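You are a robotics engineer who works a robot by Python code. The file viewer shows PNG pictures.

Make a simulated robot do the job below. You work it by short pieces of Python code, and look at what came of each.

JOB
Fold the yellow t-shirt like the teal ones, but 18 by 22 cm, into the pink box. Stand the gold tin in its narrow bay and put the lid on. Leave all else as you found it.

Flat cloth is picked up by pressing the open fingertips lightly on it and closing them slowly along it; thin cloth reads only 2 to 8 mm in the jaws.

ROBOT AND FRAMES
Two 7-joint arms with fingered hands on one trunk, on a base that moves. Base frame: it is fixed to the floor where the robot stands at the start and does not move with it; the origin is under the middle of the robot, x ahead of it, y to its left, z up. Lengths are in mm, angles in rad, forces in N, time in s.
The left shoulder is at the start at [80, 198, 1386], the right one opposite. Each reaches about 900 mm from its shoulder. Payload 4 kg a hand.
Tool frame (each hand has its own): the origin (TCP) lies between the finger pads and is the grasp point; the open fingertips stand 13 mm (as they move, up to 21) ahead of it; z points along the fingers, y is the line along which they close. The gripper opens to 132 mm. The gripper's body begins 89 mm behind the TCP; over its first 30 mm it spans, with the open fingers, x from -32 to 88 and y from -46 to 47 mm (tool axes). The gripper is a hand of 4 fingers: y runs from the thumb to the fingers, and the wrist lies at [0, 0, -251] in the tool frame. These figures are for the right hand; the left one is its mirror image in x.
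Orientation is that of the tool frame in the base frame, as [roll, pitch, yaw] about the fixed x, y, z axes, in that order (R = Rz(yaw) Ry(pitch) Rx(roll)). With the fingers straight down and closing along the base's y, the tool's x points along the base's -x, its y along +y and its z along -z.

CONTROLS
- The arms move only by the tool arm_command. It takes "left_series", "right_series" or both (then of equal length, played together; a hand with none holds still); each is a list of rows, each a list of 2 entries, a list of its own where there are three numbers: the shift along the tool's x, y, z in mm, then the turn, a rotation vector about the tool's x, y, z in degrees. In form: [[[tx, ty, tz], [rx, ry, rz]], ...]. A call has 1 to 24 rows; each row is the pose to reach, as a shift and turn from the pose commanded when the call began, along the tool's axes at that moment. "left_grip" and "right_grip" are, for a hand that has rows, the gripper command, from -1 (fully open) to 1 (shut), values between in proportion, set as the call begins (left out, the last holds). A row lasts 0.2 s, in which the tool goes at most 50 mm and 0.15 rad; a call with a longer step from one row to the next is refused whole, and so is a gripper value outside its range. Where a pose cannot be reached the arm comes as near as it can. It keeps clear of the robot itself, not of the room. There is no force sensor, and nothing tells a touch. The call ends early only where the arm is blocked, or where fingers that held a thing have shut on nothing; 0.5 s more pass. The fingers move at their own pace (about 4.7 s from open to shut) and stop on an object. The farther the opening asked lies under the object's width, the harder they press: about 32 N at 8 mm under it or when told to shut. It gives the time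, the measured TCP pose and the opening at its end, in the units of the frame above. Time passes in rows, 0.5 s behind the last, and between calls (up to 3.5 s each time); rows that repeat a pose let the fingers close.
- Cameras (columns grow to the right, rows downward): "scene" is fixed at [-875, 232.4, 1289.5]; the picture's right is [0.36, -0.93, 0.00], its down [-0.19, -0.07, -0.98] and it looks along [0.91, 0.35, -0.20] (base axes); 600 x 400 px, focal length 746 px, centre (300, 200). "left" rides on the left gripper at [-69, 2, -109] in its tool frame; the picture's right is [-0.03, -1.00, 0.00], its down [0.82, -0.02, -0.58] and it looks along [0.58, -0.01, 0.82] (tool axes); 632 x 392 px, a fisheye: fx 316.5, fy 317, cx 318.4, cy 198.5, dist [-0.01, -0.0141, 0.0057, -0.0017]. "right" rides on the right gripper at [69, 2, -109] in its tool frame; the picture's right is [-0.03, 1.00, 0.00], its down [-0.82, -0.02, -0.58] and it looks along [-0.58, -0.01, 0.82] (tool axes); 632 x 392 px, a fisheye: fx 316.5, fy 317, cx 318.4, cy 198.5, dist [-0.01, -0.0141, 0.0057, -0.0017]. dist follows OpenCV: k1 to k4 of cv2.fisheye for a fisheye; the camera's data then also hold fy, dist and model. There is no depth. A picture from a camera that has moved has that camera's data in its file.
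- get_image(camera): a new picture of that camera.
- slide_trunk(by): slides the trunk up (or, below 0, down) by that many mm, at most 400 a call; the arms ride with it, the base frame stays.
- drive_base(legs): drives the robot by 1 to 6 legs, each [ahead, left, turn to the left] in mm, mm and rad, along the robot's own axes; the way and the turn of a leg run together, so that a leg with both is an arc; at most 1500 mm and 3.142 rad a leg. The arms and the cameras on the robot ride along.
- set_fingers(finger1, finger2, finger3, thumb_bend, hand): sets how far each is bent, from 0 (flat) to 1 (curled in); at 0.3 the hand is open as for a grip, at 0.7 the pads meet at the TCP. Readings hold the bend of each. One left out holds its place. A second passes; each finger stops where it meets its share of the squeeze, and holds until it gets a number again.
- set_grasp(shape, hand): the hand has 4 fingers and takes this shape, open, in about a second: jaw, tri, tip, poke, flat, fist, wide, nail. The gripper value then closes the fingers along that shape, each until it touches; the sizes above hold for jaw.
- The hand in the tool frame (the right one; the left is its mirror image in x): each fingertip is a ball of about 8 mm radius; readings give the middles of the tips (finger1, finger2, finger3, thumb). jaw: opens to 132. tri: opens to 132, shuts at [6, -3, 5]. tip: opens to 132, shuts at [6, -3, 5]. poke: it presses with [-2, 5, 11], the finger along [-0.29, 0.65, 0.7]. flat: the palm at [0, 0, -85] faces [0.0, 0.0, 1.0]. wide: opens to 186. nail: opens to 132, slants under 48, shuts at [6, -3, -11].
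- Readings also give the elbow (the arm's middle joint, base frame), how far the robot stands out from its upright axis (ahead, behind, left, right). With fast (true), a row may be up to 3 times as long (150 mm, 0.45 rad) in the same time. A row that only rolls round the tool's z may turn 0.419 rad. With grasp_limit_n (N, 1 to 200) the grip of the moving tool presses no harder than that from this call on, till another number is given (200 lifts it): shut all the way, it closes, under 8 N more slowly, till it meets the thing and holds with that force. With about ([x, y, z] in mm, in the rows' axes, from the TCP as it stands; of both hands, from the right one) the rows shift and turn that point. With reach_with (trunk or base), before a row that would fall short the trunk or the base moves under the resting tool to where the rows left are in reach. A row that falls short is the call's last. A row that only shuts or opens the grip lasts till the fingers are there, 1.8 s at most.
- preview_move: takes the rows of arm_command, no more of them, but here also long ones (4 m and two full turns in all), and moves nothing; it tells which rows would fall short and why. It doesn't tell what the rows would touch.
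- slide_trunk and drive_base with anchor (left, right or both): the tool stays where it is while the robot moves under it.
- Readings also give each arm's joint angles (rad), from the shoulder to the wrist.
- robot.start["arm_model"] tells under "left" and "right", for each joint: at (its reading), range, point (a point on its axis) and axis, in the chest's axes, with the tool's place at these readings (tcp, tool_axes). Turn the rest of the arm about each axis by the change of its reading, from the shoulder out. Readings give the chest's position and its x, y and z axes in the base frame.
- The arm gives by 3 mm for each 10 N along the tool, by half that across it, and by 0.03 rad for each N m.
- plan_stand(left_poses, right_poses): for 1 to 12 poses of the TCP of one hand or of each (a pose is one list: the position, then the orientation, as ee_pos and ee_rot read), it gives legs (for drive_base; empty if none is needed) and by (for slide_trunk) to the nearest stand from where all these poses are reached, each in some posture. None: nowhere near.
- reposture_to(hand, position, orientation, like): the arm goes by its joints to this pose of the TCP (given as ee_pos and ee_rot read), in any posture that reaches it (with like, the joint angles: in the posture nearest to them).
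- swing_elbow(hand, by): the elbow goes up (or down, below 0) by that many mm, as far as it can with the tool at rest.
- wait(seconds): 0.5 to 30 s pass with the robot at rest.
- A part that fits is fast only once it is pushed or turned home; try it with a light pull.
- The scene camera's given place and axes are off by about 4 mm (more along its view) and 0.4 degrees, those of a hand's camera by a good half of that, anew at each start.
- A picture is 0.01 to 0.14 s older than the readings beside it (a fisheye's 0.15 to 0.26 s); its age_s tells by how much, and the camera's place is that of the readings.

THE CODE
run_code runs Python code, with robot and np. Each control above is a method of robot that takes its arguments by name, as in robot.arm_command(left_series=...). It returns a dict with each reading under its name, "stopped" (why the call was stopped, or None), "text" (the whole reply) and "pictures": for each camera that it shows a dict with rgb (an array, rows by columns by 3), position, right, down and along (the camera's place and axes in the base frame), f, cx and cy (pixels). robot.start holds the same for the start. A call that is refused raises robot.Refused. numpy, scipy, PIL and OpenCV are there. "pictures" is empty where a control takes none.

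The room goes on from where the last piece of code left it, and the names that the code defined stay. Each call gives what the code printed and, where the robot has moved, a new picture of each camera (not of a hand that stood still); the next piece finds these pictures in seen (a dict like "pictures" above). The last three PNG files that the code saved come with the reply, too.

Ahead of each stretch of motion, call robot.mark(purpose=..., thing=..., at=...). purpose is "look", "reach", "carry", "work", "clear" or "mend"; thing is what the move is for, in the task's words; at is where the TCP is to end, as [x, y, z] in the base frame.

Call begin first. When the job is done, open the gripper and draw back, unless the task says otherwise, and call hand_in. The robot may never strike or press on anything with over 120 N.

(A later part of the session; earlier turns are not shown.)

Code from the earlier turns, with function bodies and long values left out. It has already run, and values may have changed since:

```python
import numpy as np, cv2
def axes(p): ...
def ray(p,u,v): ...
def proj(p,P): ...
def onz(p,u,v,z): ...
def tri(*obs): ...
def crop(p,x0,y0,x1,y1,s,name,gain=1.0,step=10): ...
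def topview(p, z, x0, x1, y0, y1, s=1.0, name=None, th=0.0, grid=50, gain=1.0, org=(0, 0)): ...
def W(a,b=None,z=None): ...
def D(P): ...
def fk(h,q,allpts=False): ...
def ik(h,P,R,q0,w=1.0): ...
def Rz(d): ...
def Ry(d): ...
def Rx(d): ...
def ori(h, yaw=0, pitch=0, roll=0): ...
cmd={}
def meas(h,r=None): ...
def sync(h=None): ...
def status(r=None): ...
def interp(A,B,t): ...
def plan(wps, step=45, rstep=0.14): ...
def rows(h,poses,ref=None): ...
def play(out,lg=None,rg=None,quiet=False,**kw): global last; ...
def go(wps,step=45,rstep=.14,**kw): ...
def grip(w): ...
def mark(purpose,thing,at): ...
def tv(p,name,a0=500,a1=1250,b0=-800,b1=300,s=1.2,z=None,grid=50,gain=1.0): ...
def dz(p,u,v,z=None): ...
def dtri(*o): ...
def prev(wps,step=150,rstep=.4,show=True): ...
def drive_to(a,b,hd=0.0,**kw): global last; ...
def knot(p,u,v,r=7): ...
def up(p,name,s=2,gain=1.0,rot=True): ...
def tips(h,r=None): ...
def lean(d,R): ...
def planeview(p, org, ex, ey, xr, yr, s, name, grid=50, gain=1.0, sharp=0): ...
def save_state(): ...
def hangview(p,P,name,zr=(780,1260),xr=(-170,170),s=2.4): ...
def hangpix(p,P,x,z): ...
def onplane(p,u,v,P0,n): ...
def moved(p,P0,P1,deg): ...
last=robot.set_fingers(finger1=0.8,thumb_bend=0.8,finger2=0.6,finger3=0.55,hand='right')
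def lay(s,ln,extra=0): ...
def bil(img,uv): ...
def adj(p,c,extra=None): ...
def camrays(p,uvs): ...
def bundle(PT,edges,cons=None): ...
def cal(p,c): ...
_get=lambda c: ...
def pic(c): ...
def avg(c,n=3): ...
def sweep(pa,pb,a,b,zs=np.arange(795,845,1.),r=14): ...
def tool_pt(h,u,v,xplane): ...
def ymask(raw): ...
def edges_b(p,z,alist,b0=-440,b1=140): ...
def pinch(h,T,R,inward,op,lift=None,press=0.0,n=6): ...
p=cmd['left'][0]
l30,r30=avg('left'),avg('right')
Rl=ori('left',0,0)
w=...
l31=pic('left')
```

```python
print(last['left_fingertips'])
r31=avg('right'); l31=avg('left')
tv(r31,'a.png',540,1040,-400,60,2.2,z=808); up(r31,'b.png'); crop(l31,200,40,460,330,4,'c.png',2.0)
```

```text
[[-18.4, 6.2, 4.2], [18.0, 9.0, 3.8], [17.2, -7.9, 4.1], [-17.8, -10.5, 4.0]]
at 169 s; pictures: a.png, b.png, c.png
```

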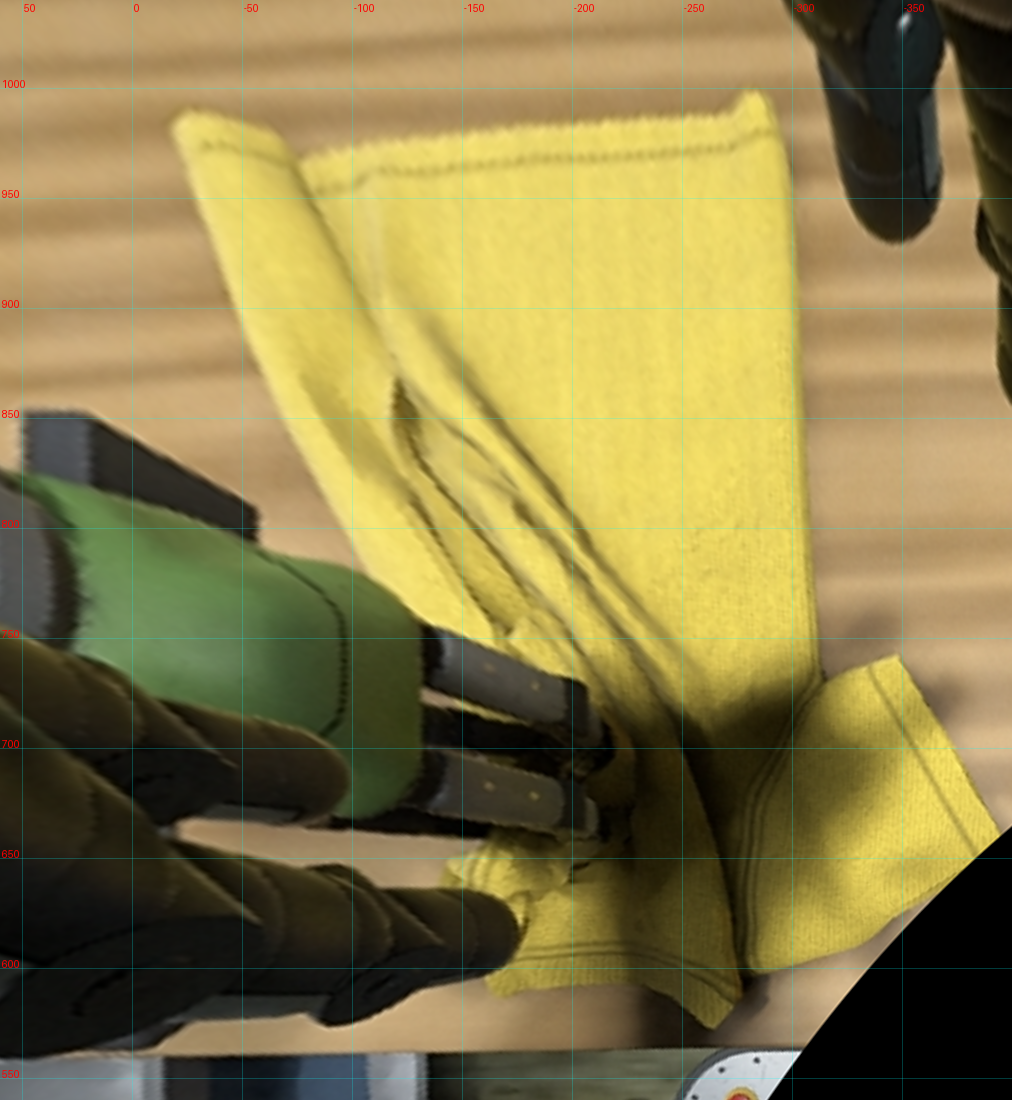

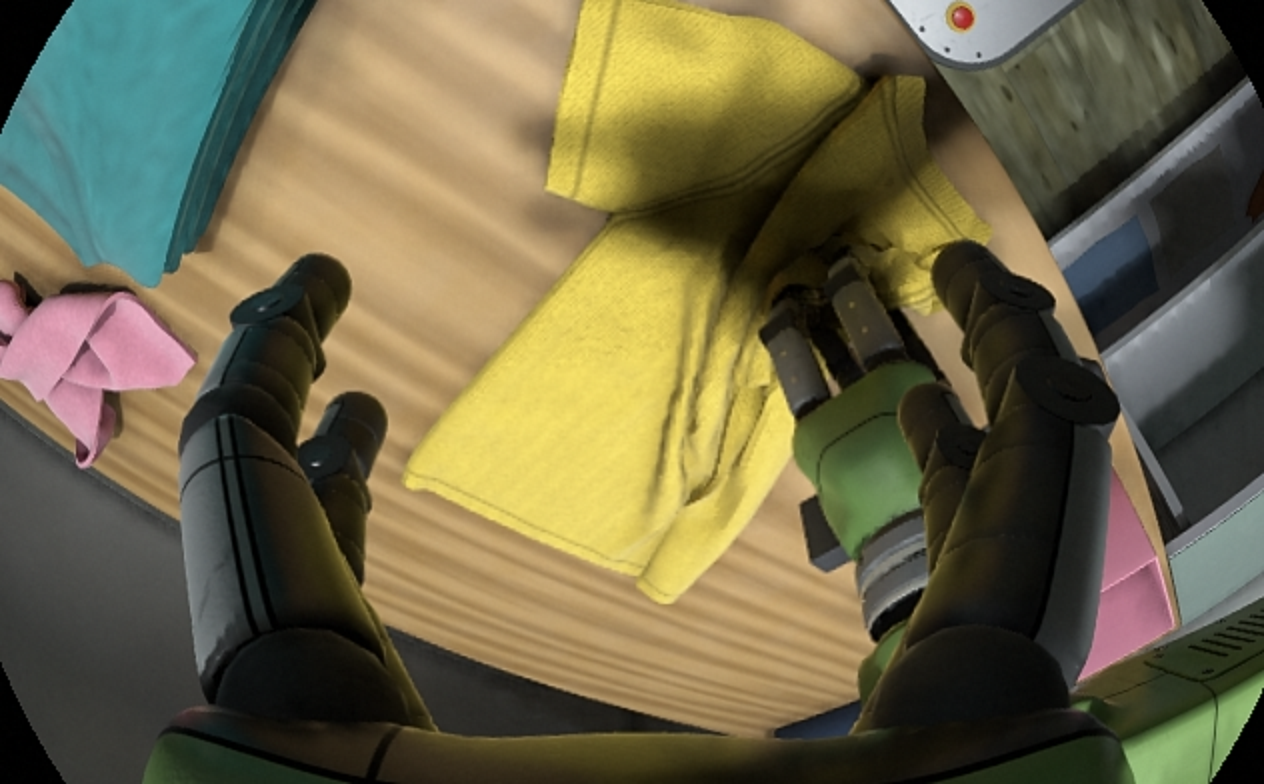

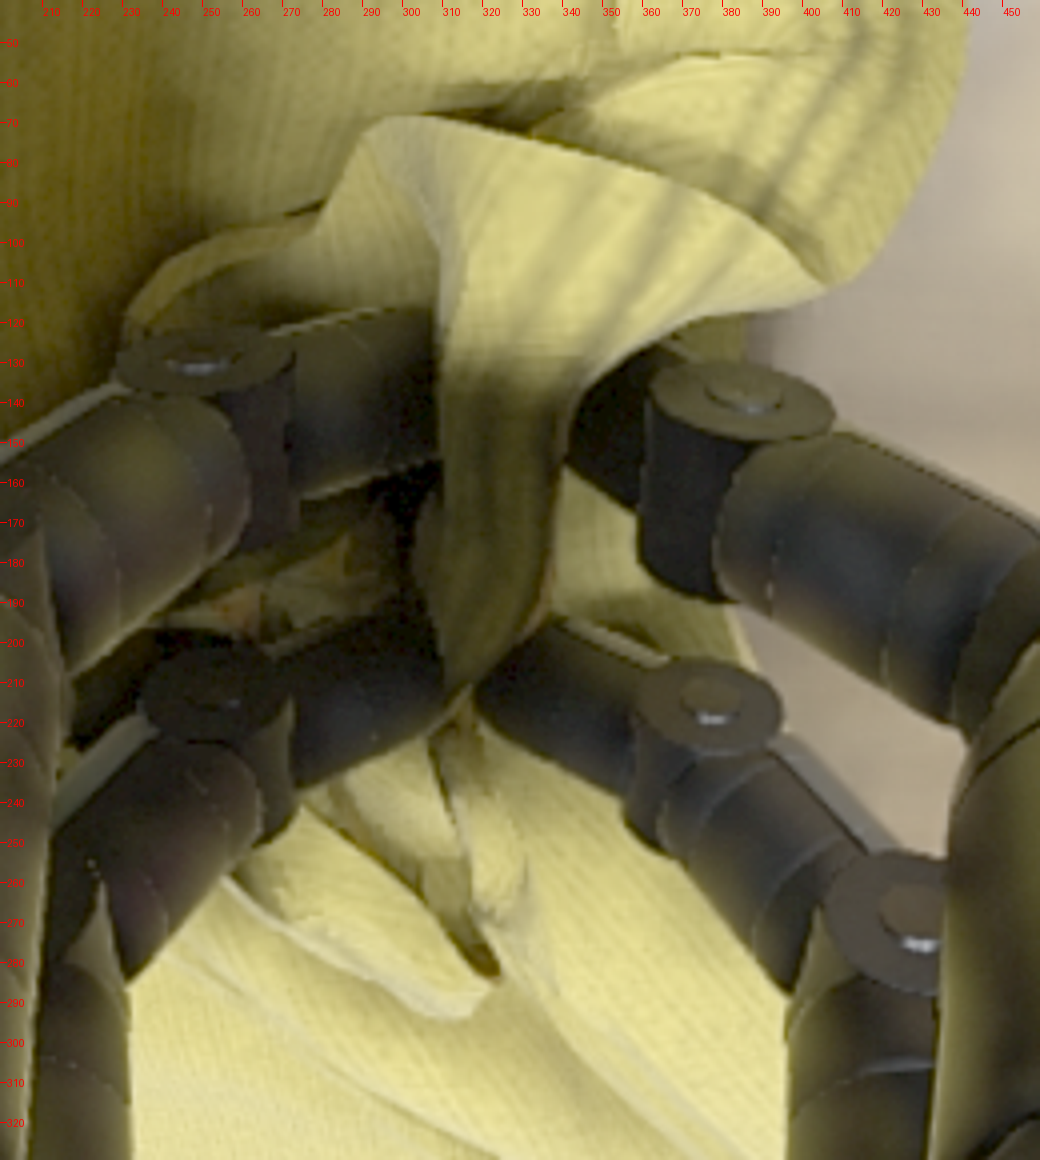

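```python
mark('mend','yellow t-shirt',[668,-55,826])
go([dict(left=([672,-130,825],None),step=12),dict(left=([666,-55,826],None),step=12)],lg=1)
print(last['left_fingertips'])
r32=avg('right'); l32=avg('left')
tv(r32,'a.png',540,1040,-400,60,2.2,z=808); up(l32,'b.png',gain=1.2)
```

```text
left [665.7 -54.7 826.2] ypr [ 0.   0.1 -0. ] w 7.4 jaw q [-0.28, -0.38, 0.93, 1.07, 0.65, -1.99, -0.65] elb [ 367.6   26.2 1097. ] cmd err [-0.3  0.3  0.2]
right [ 679.8 -344.6  990.3] ypr [44.8  8.1 -0.1] w 125.0 jaw q [0.06, -0.48, 1.15, 1.42, 2.15, 2.64, -0.31] elb [ 370.7 -355.8 1119. ] cmd err [-0.2  0.4  0.3]
base [ 237.  -153.7] 0.5 chest z 1376.7 t 172.0 stopped None
[[-18.0, 5.9, 3.8], [18.5, 8.2, 3.8], [17.2, -7.9, 4.1], [-17.8, -10.5, 4.0]]
at 172 s; pictures: scene, left, a.png, b.png
```

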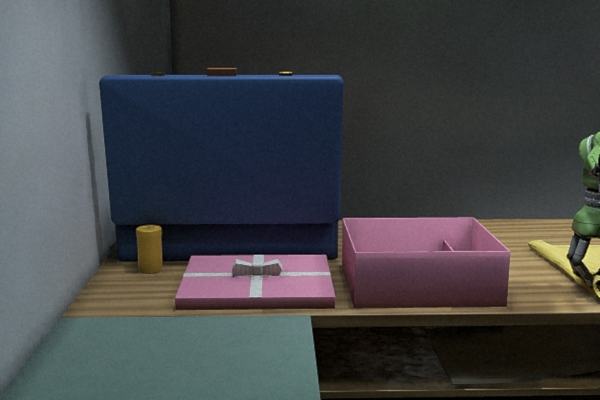

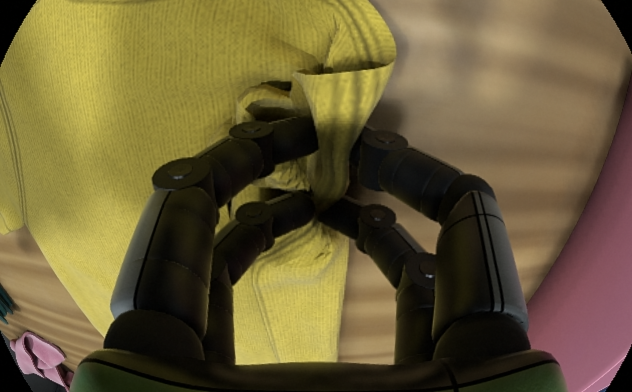

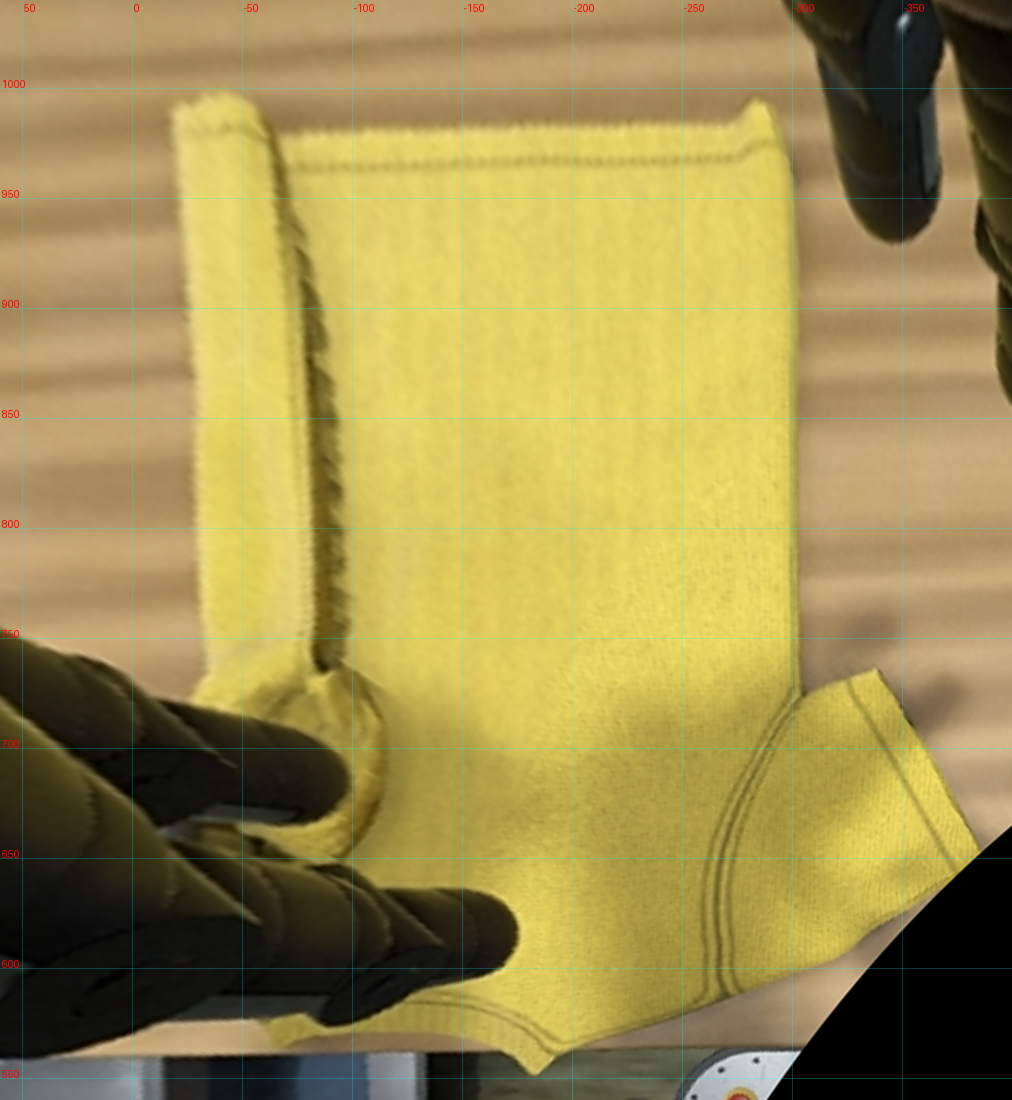

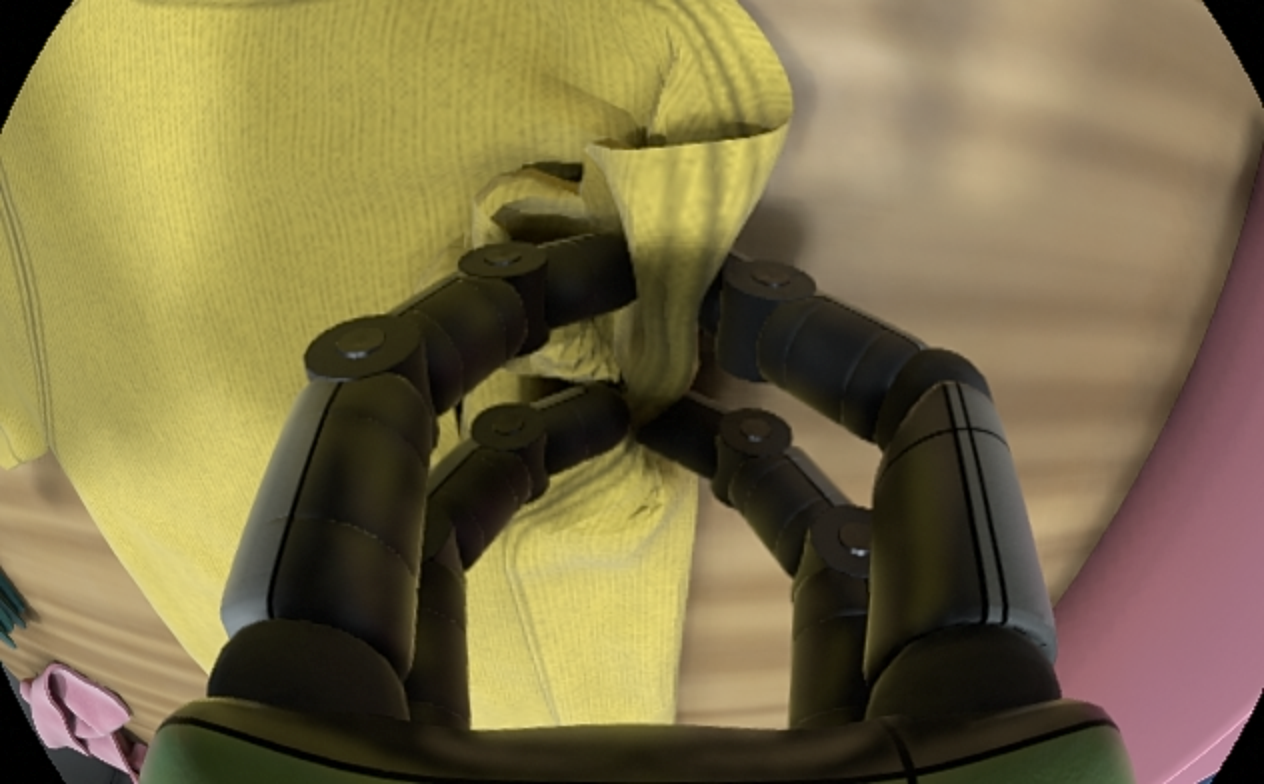

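```python
p=cmd['left'][0]
mark('mend','yellow t-shirt',[655,-80,905])
go([dict(left=(p+[0,0,2],None),n=5),dict(left=(p+[0,0,45],None),step=12),dict(left=([650,-75,915],None),step=20)],lg=grip(60))
r33=avg('right'); l33=avg('left')
tv(l33,'a.png',560,800,-220,40,4,z=815,grid=20); up(l33,'b.png',gain=1.1)
```

```text
left [650.  -75.5 915.1] ypr [-0.1  0.1  0.1] w 61.0 jaw q [-0.35, -0.53, 1.23, 1.12, 0.83, -2.29, -0.4] elb [ 360.5   24.7 1127. ] cmd err [-0.  -0.5  0.1]
right [ 680.  -344.6  990.2] ypr [44.8  8.1 -0.1] w 125.0 jaw q [0.06, -0.48, 1.15, 1.42, 2.15, 2.64, -0.31] elb [ 370.7 -355.8 1119. ] cmd err [0.  0.4 0.2]
base [ 237.  -153.7] 0.5 chest z 1376.7 t 175.7 stopped None
at 176 s; pictures: scene, left, a.png, b.png
```

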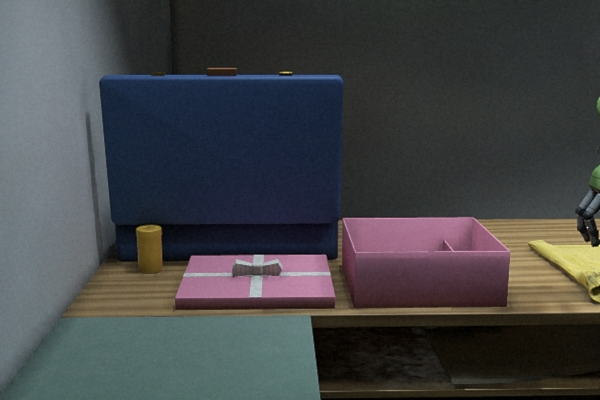

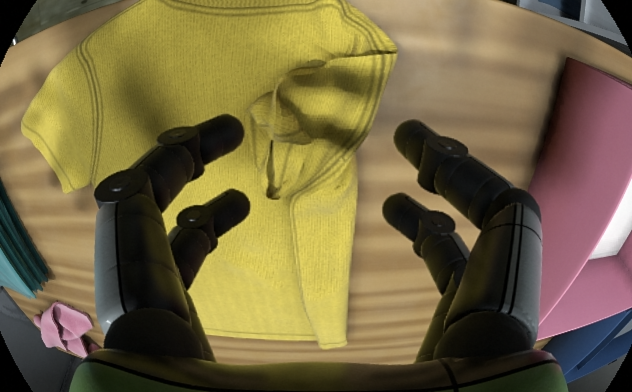

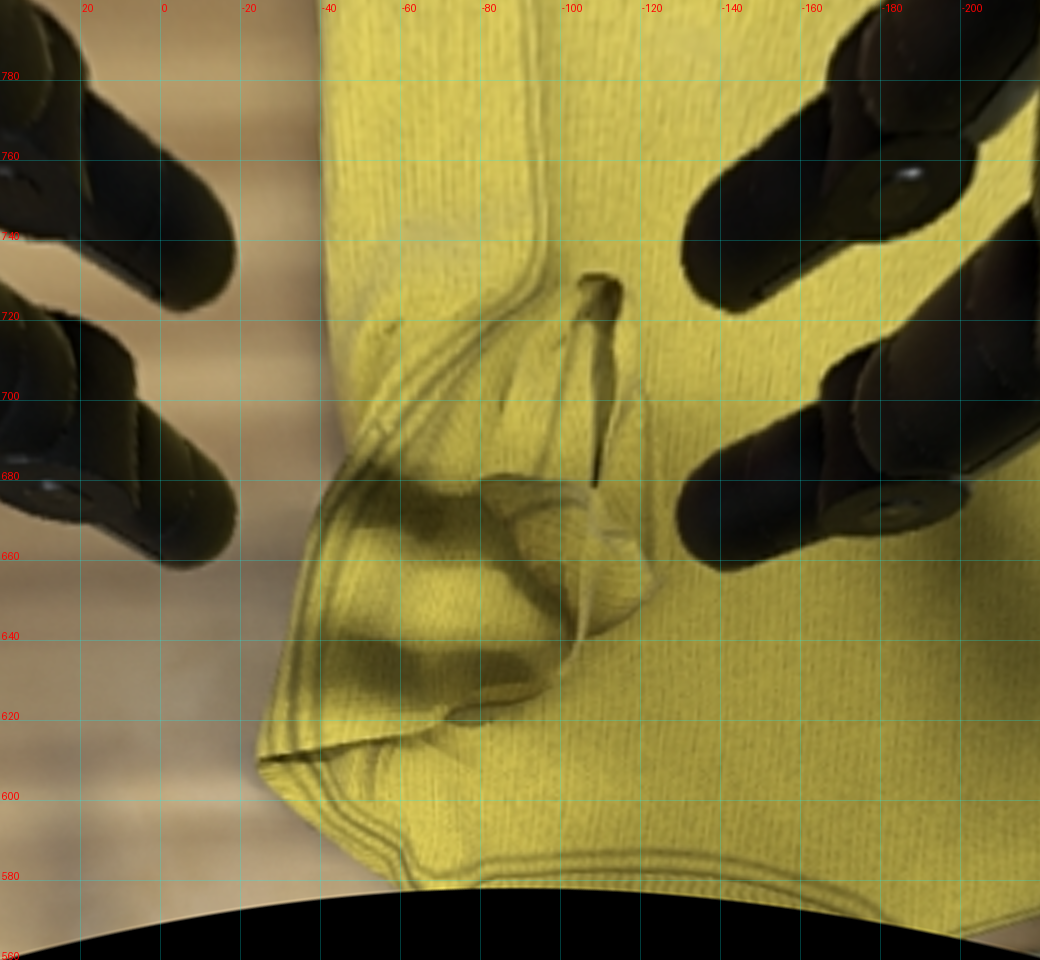

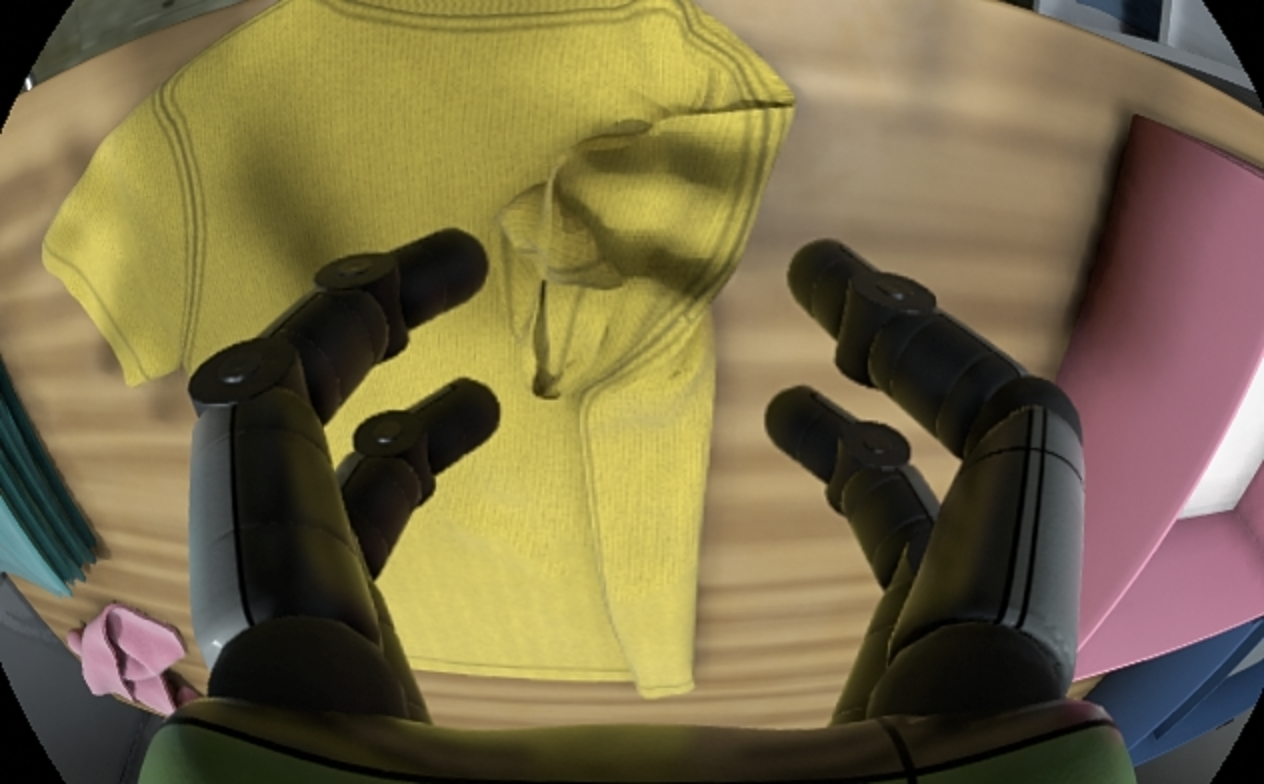

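```python
crop(l33,235,50,365,215,7,'a.png',1.3); crop(r33,410,150,500,260,9,'b.png',1.0)
print(dtri((l33,311,141),(l32,305,189)))
for z in (815,825,835): print(z,dz(l33,311,141,z),proj(r33,W(dz(l33,311,141,z))), proj(r33,W(dz(l33,273,198,z))))
```

```text
(array([689.2, -70.4, 795. ]), [9.5, 9.5])
815 [678.7 -79.6 815. ] [467.5 202. ] [424.5 211.5]
825 [674.  -79.5 825. ] [472.9 205.5] [431.4 214.8]
835 [669.3 -79.4 835. ] [478.4 209.2] [438.5 218.3]
at 176 s; pictures: a.png, b.png
```

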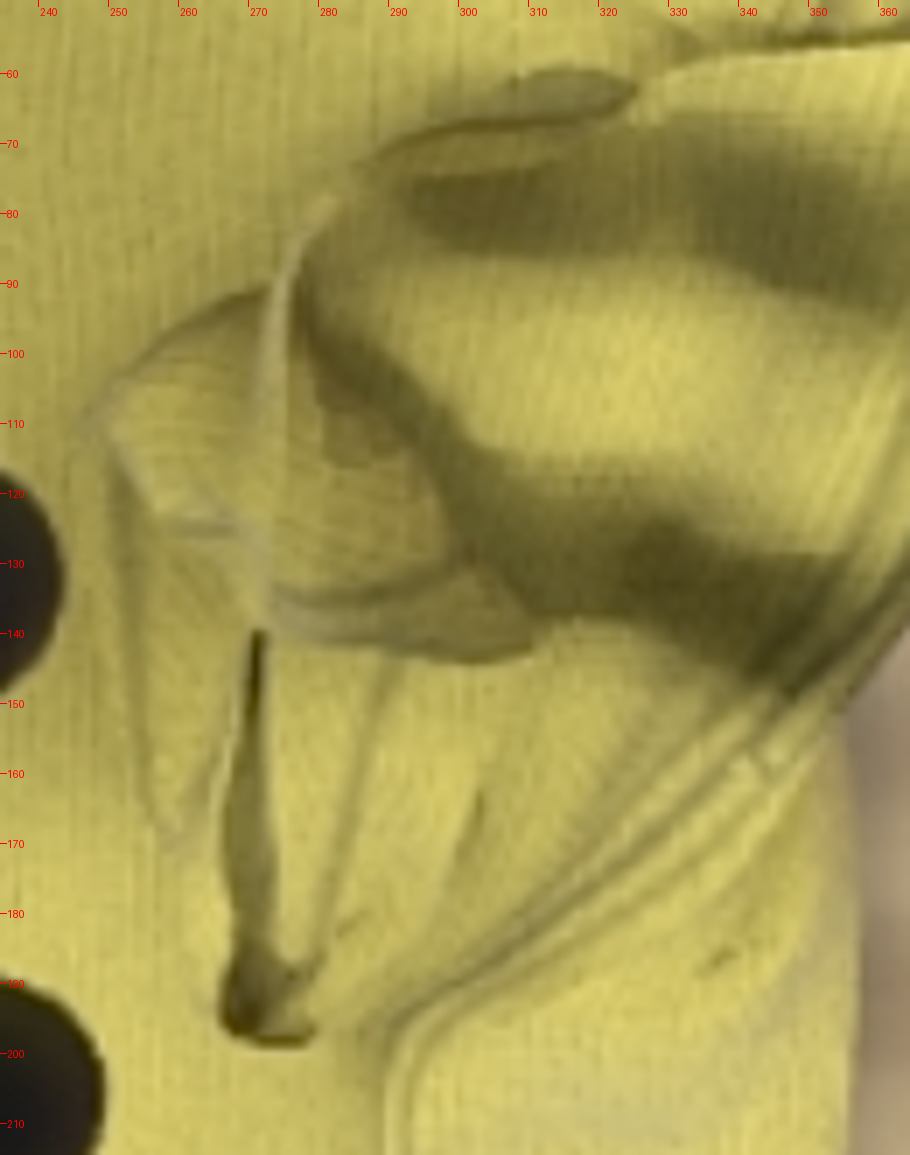

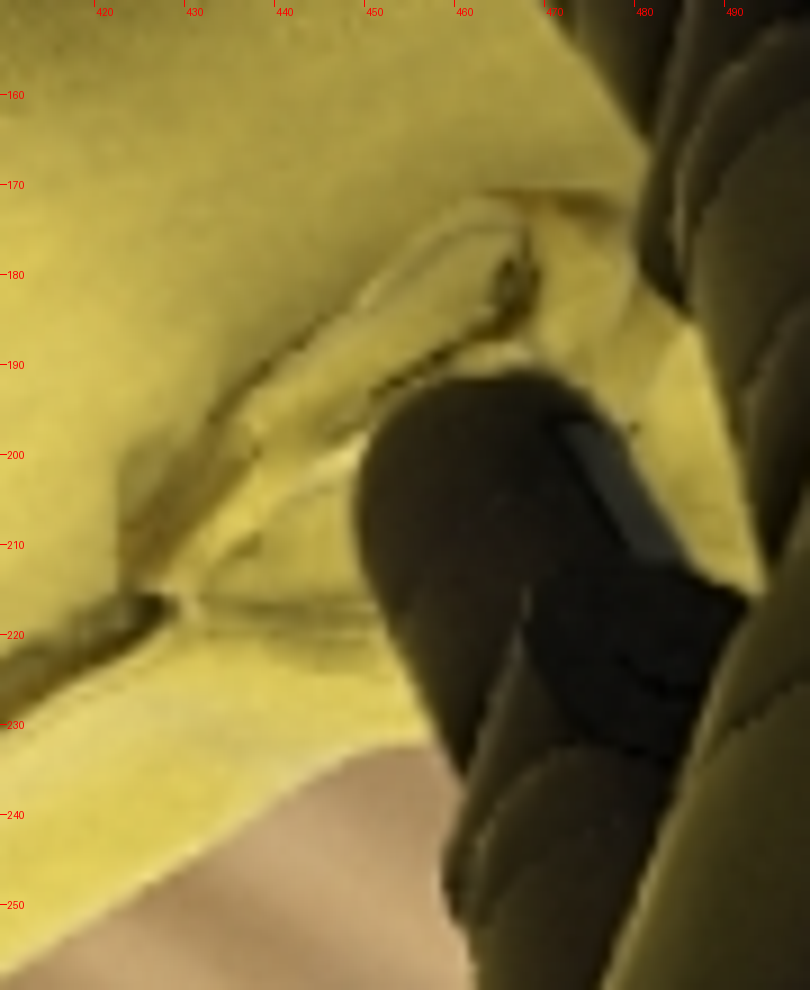

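```python
Rl=ori('left',0,-10); T=np.array([645,-96,832.])
mark('mend','yellow t-shirt',T)
go([dict(left=(T+[0,0,35],Rl),step=14),dict(left=(T,Rl),step=10)],lg=grip(42),quiet=True); l34=pic('left')
go([dict(left=(T,Rl),n=9),dict(left=(T+[-3,-20,18],Rl),step=10)],lg=1); print(last['left_fingertips'])
l35=pic('left'); up(l34,'a.png',gain=1.3); up(l35,'b.png',gain=1.3)
```

```text
left [ 641.9 -116.2  850.4] ypr [-0.1 -9.9  0.2] w 0.0 jaw q [-0.41, -0.28, 1.06, 0.83, 0.85, -2.22, -0.38] elb [ 401.3    2.9 1122. ] cmd err [-0.1 -0.2  0.4]
right [ 679.9 -344.9  990.2] ypr [44.8  8.1 -0.1] w 125.0 jaw q [0.06, -0.48, 1.15, 1.43, 2.15, 2.64, -0.31] elb [ 370.3 -356.7 1119. ] cmd err [-0.1  0.1  0.2]
base [ 237.  -153.7] 0.5 chest z 1376.7 t 182.8 stopped None
[[-18.0, 5.7, 5.9], [18.2, 5.2, 6.5], [18.1, -9.5, 5.4], [-18.0, -2.0, 4.7]]
at 183 s; pictures: scene, left, a.png, b.png
```

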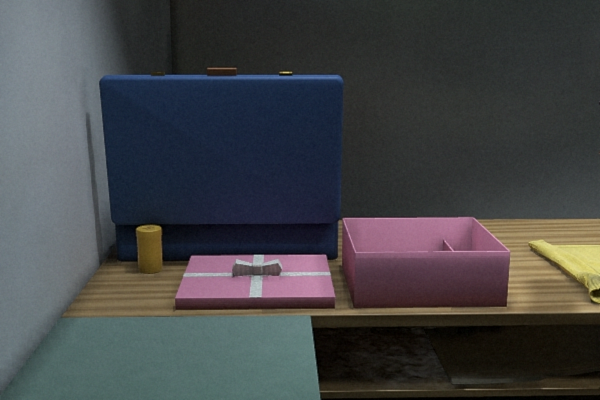

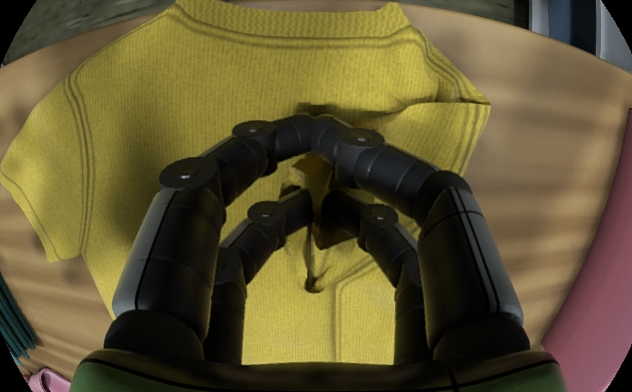

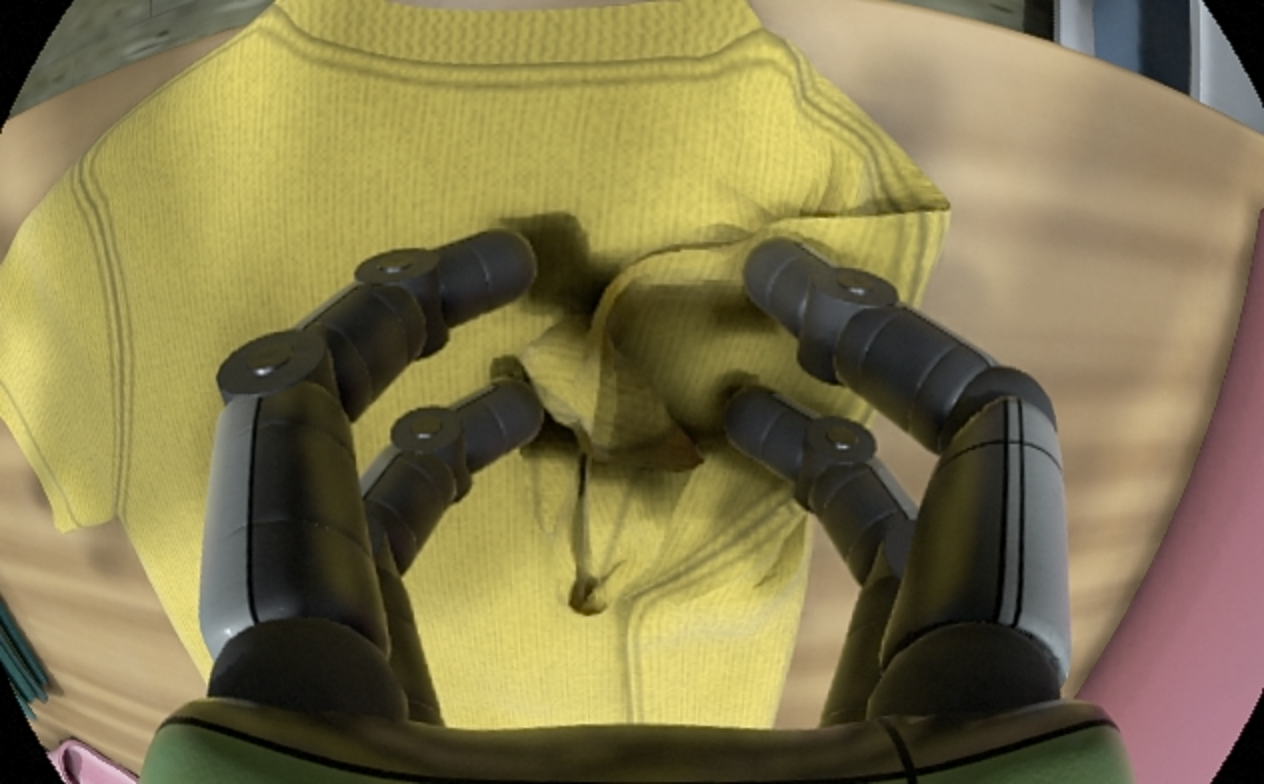

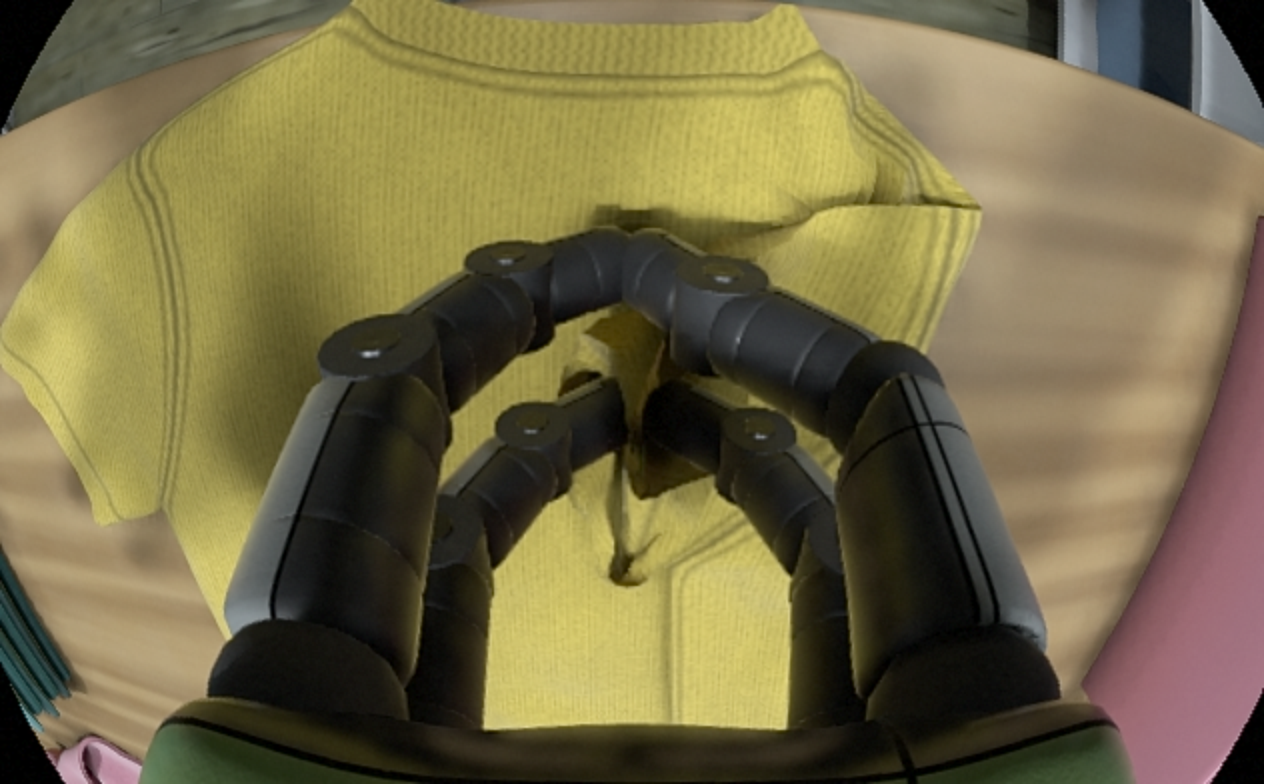

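```python
mark('mend','yellow t-shirt',[632,-150,832])
go([dict(left=([637,-135,848],ori('left',-25,-10)),step=10,rstep=.1),dict(left=([632,-150,834],ori('left',-48,-10)),step=8,rstep=.1)])
l36=avg('left'); r36=avg('right'); tv(l36,'a.png',540,840,-300,20,3,z=812,grid=20); up(l36,'b.png',gain=1.2); tv(r36,'c.png',540,1040,-400,60,1.8,z=812)
```

```text
left [ 631.9 -150.6  834.5] ypr [-48.1 -10.    0.1] w 0.0 jaw q [-0.58, -0.18, 0.89, 0.9, 0.75, -2.23, -1.04] elb [ 402.   -16.8 1105. ] cmd err [-0.1 -0.6  0.5]
right [ 679.6 -344.8  990.3] ypr [44.8  8.1 -0.1] w 125.0 jaw q [0.06, -0.49, 1.17, 1.42, 2.14, 2.66, -0.32] elb [ 370.7 -355.8 1118. ] cmd err [-0.4  0.2  0.3]
base [ 237.  -153.7] 0.5 chest z 1373.7 t 185.3 stopped None
at 185 s; pictures: scene, left, a.png, b.png, c.png
```

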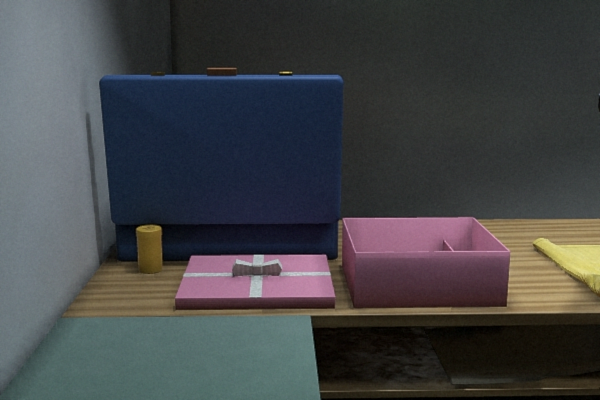

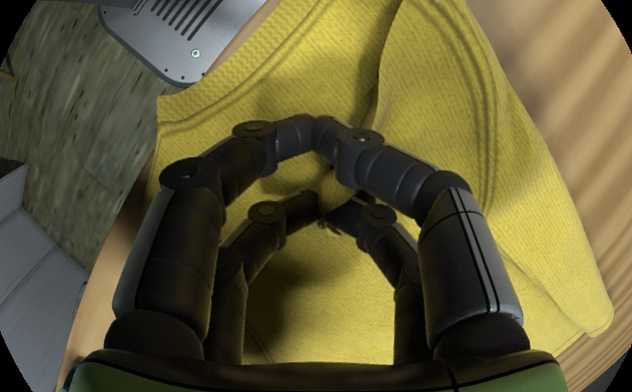

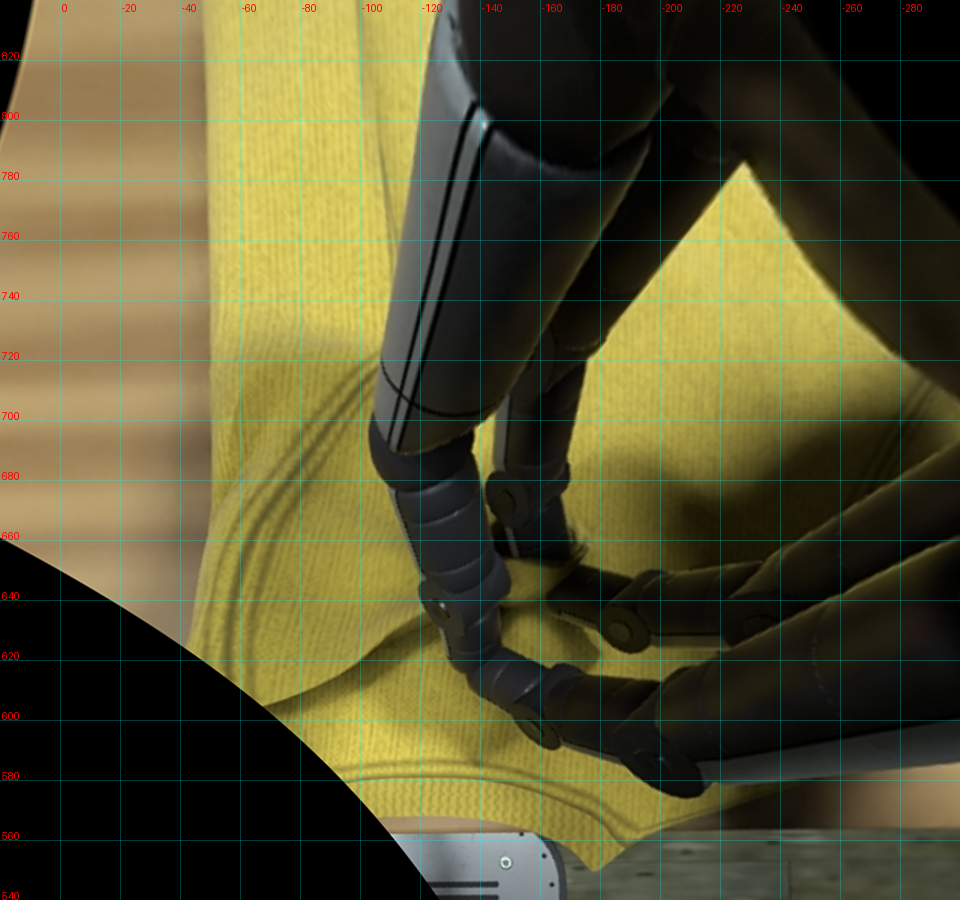

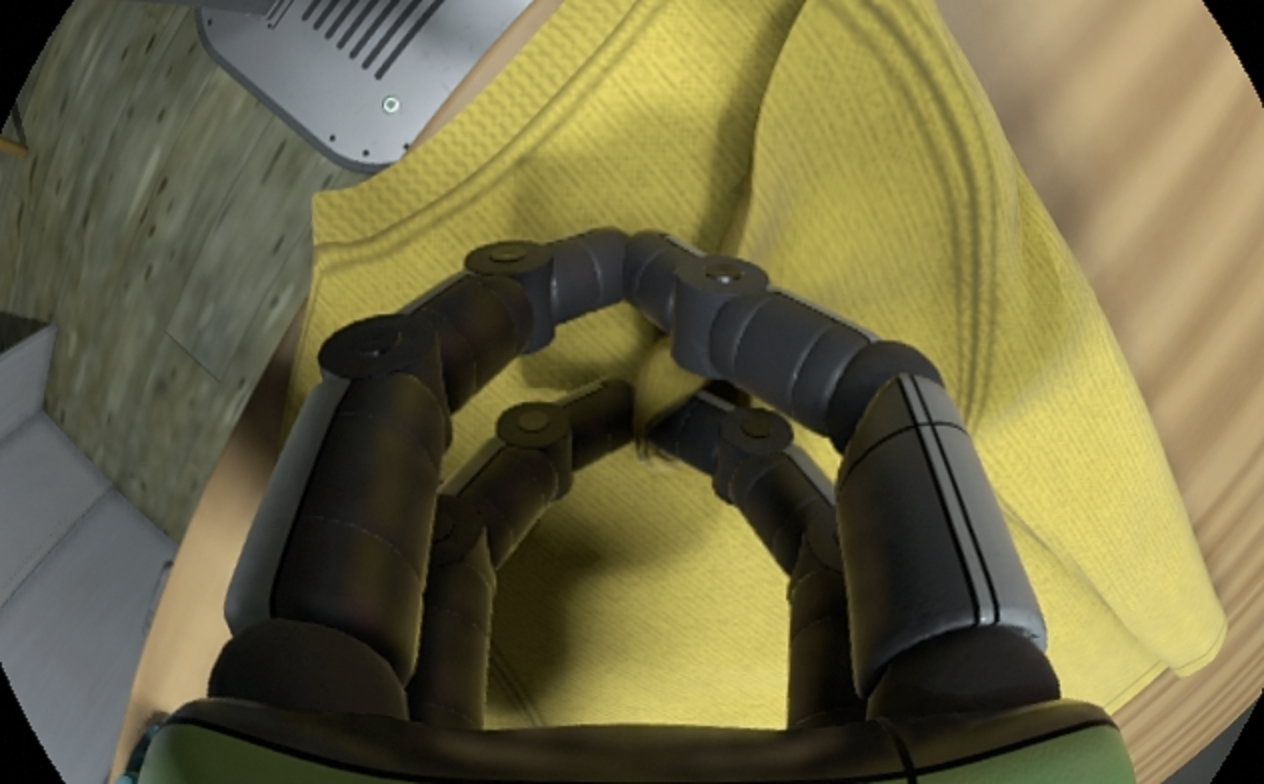

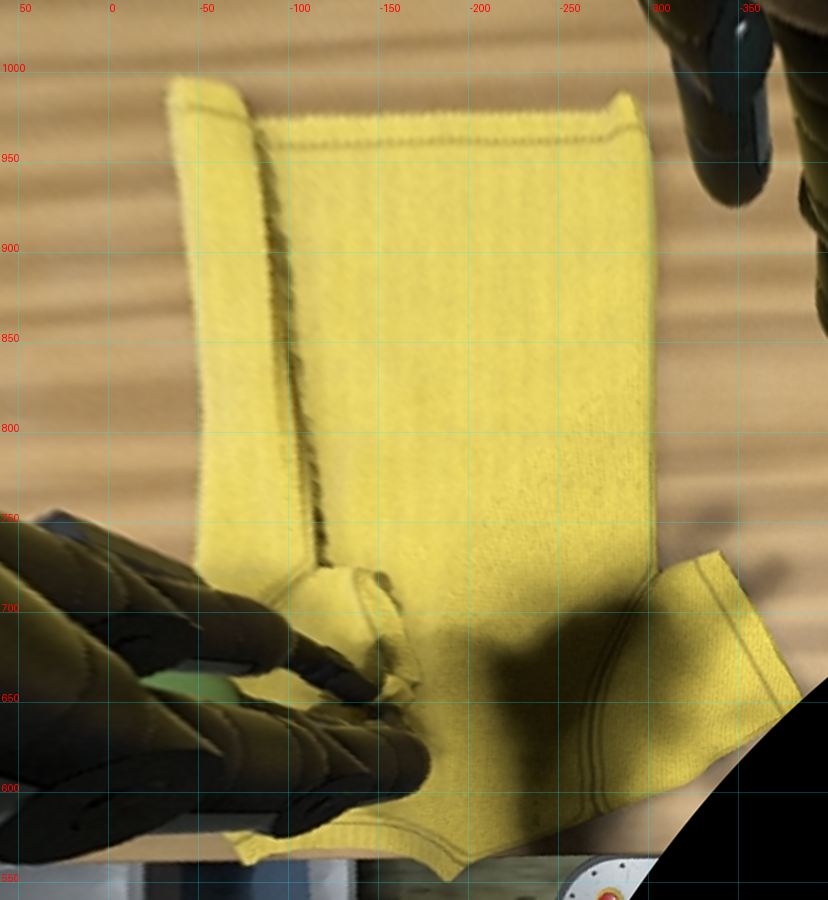

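```python
mark('clear','yellow t-shirt',[660,20,985])
p=cmd['left'][0]
go([dict(left=(p+[-3,-8,-4],None),n=2)],quiet=True)
p=cmd['left'][0]
go([dict(left=(p+[2,-4,0],None),n=4),dict(left=(p+[6,-8,40],None),step=14),dict(left=([670,10,985],ori('left',-40,3)),right=([670,-350,900],ori('right',30,0)),step=30)],lg=grip(125),rg=grip(36))
l37=avg('left'); r37=avg('right'); tv(l37,'a.png',540,1040,-420,40,2.2,z=810); tv(r37,'b.png',560,800,-420,-160,4,z=804,grid=20)
```

```text
left [670.1  10.5 985.5] ypr [-39.9   3.1   0.1] w 123.8 jaw q [-0.08, -0.56, 1.35, 1.22, 1.09, -2.59, -1.14] elb [ 367.1   38.3 1139. ] cmd err [0.1 0.5 0.5]
right [ 670.2 -349.4  900.2] ypr [29.9  0.3  0.1] w 35.8 jaw q [0.0, -0.36, 0.86, 1.41, 2.2, 2.44, 0.12] elb [ 367.4 -353.4 1086. ] cmd err [0.2 0.6 0.2]
base [ 237.  -153.7] 0.5 chest z 1373.5 t 189.9 stopped None
at 190 s; pictures: scene, right, left, a.png, b.png
```

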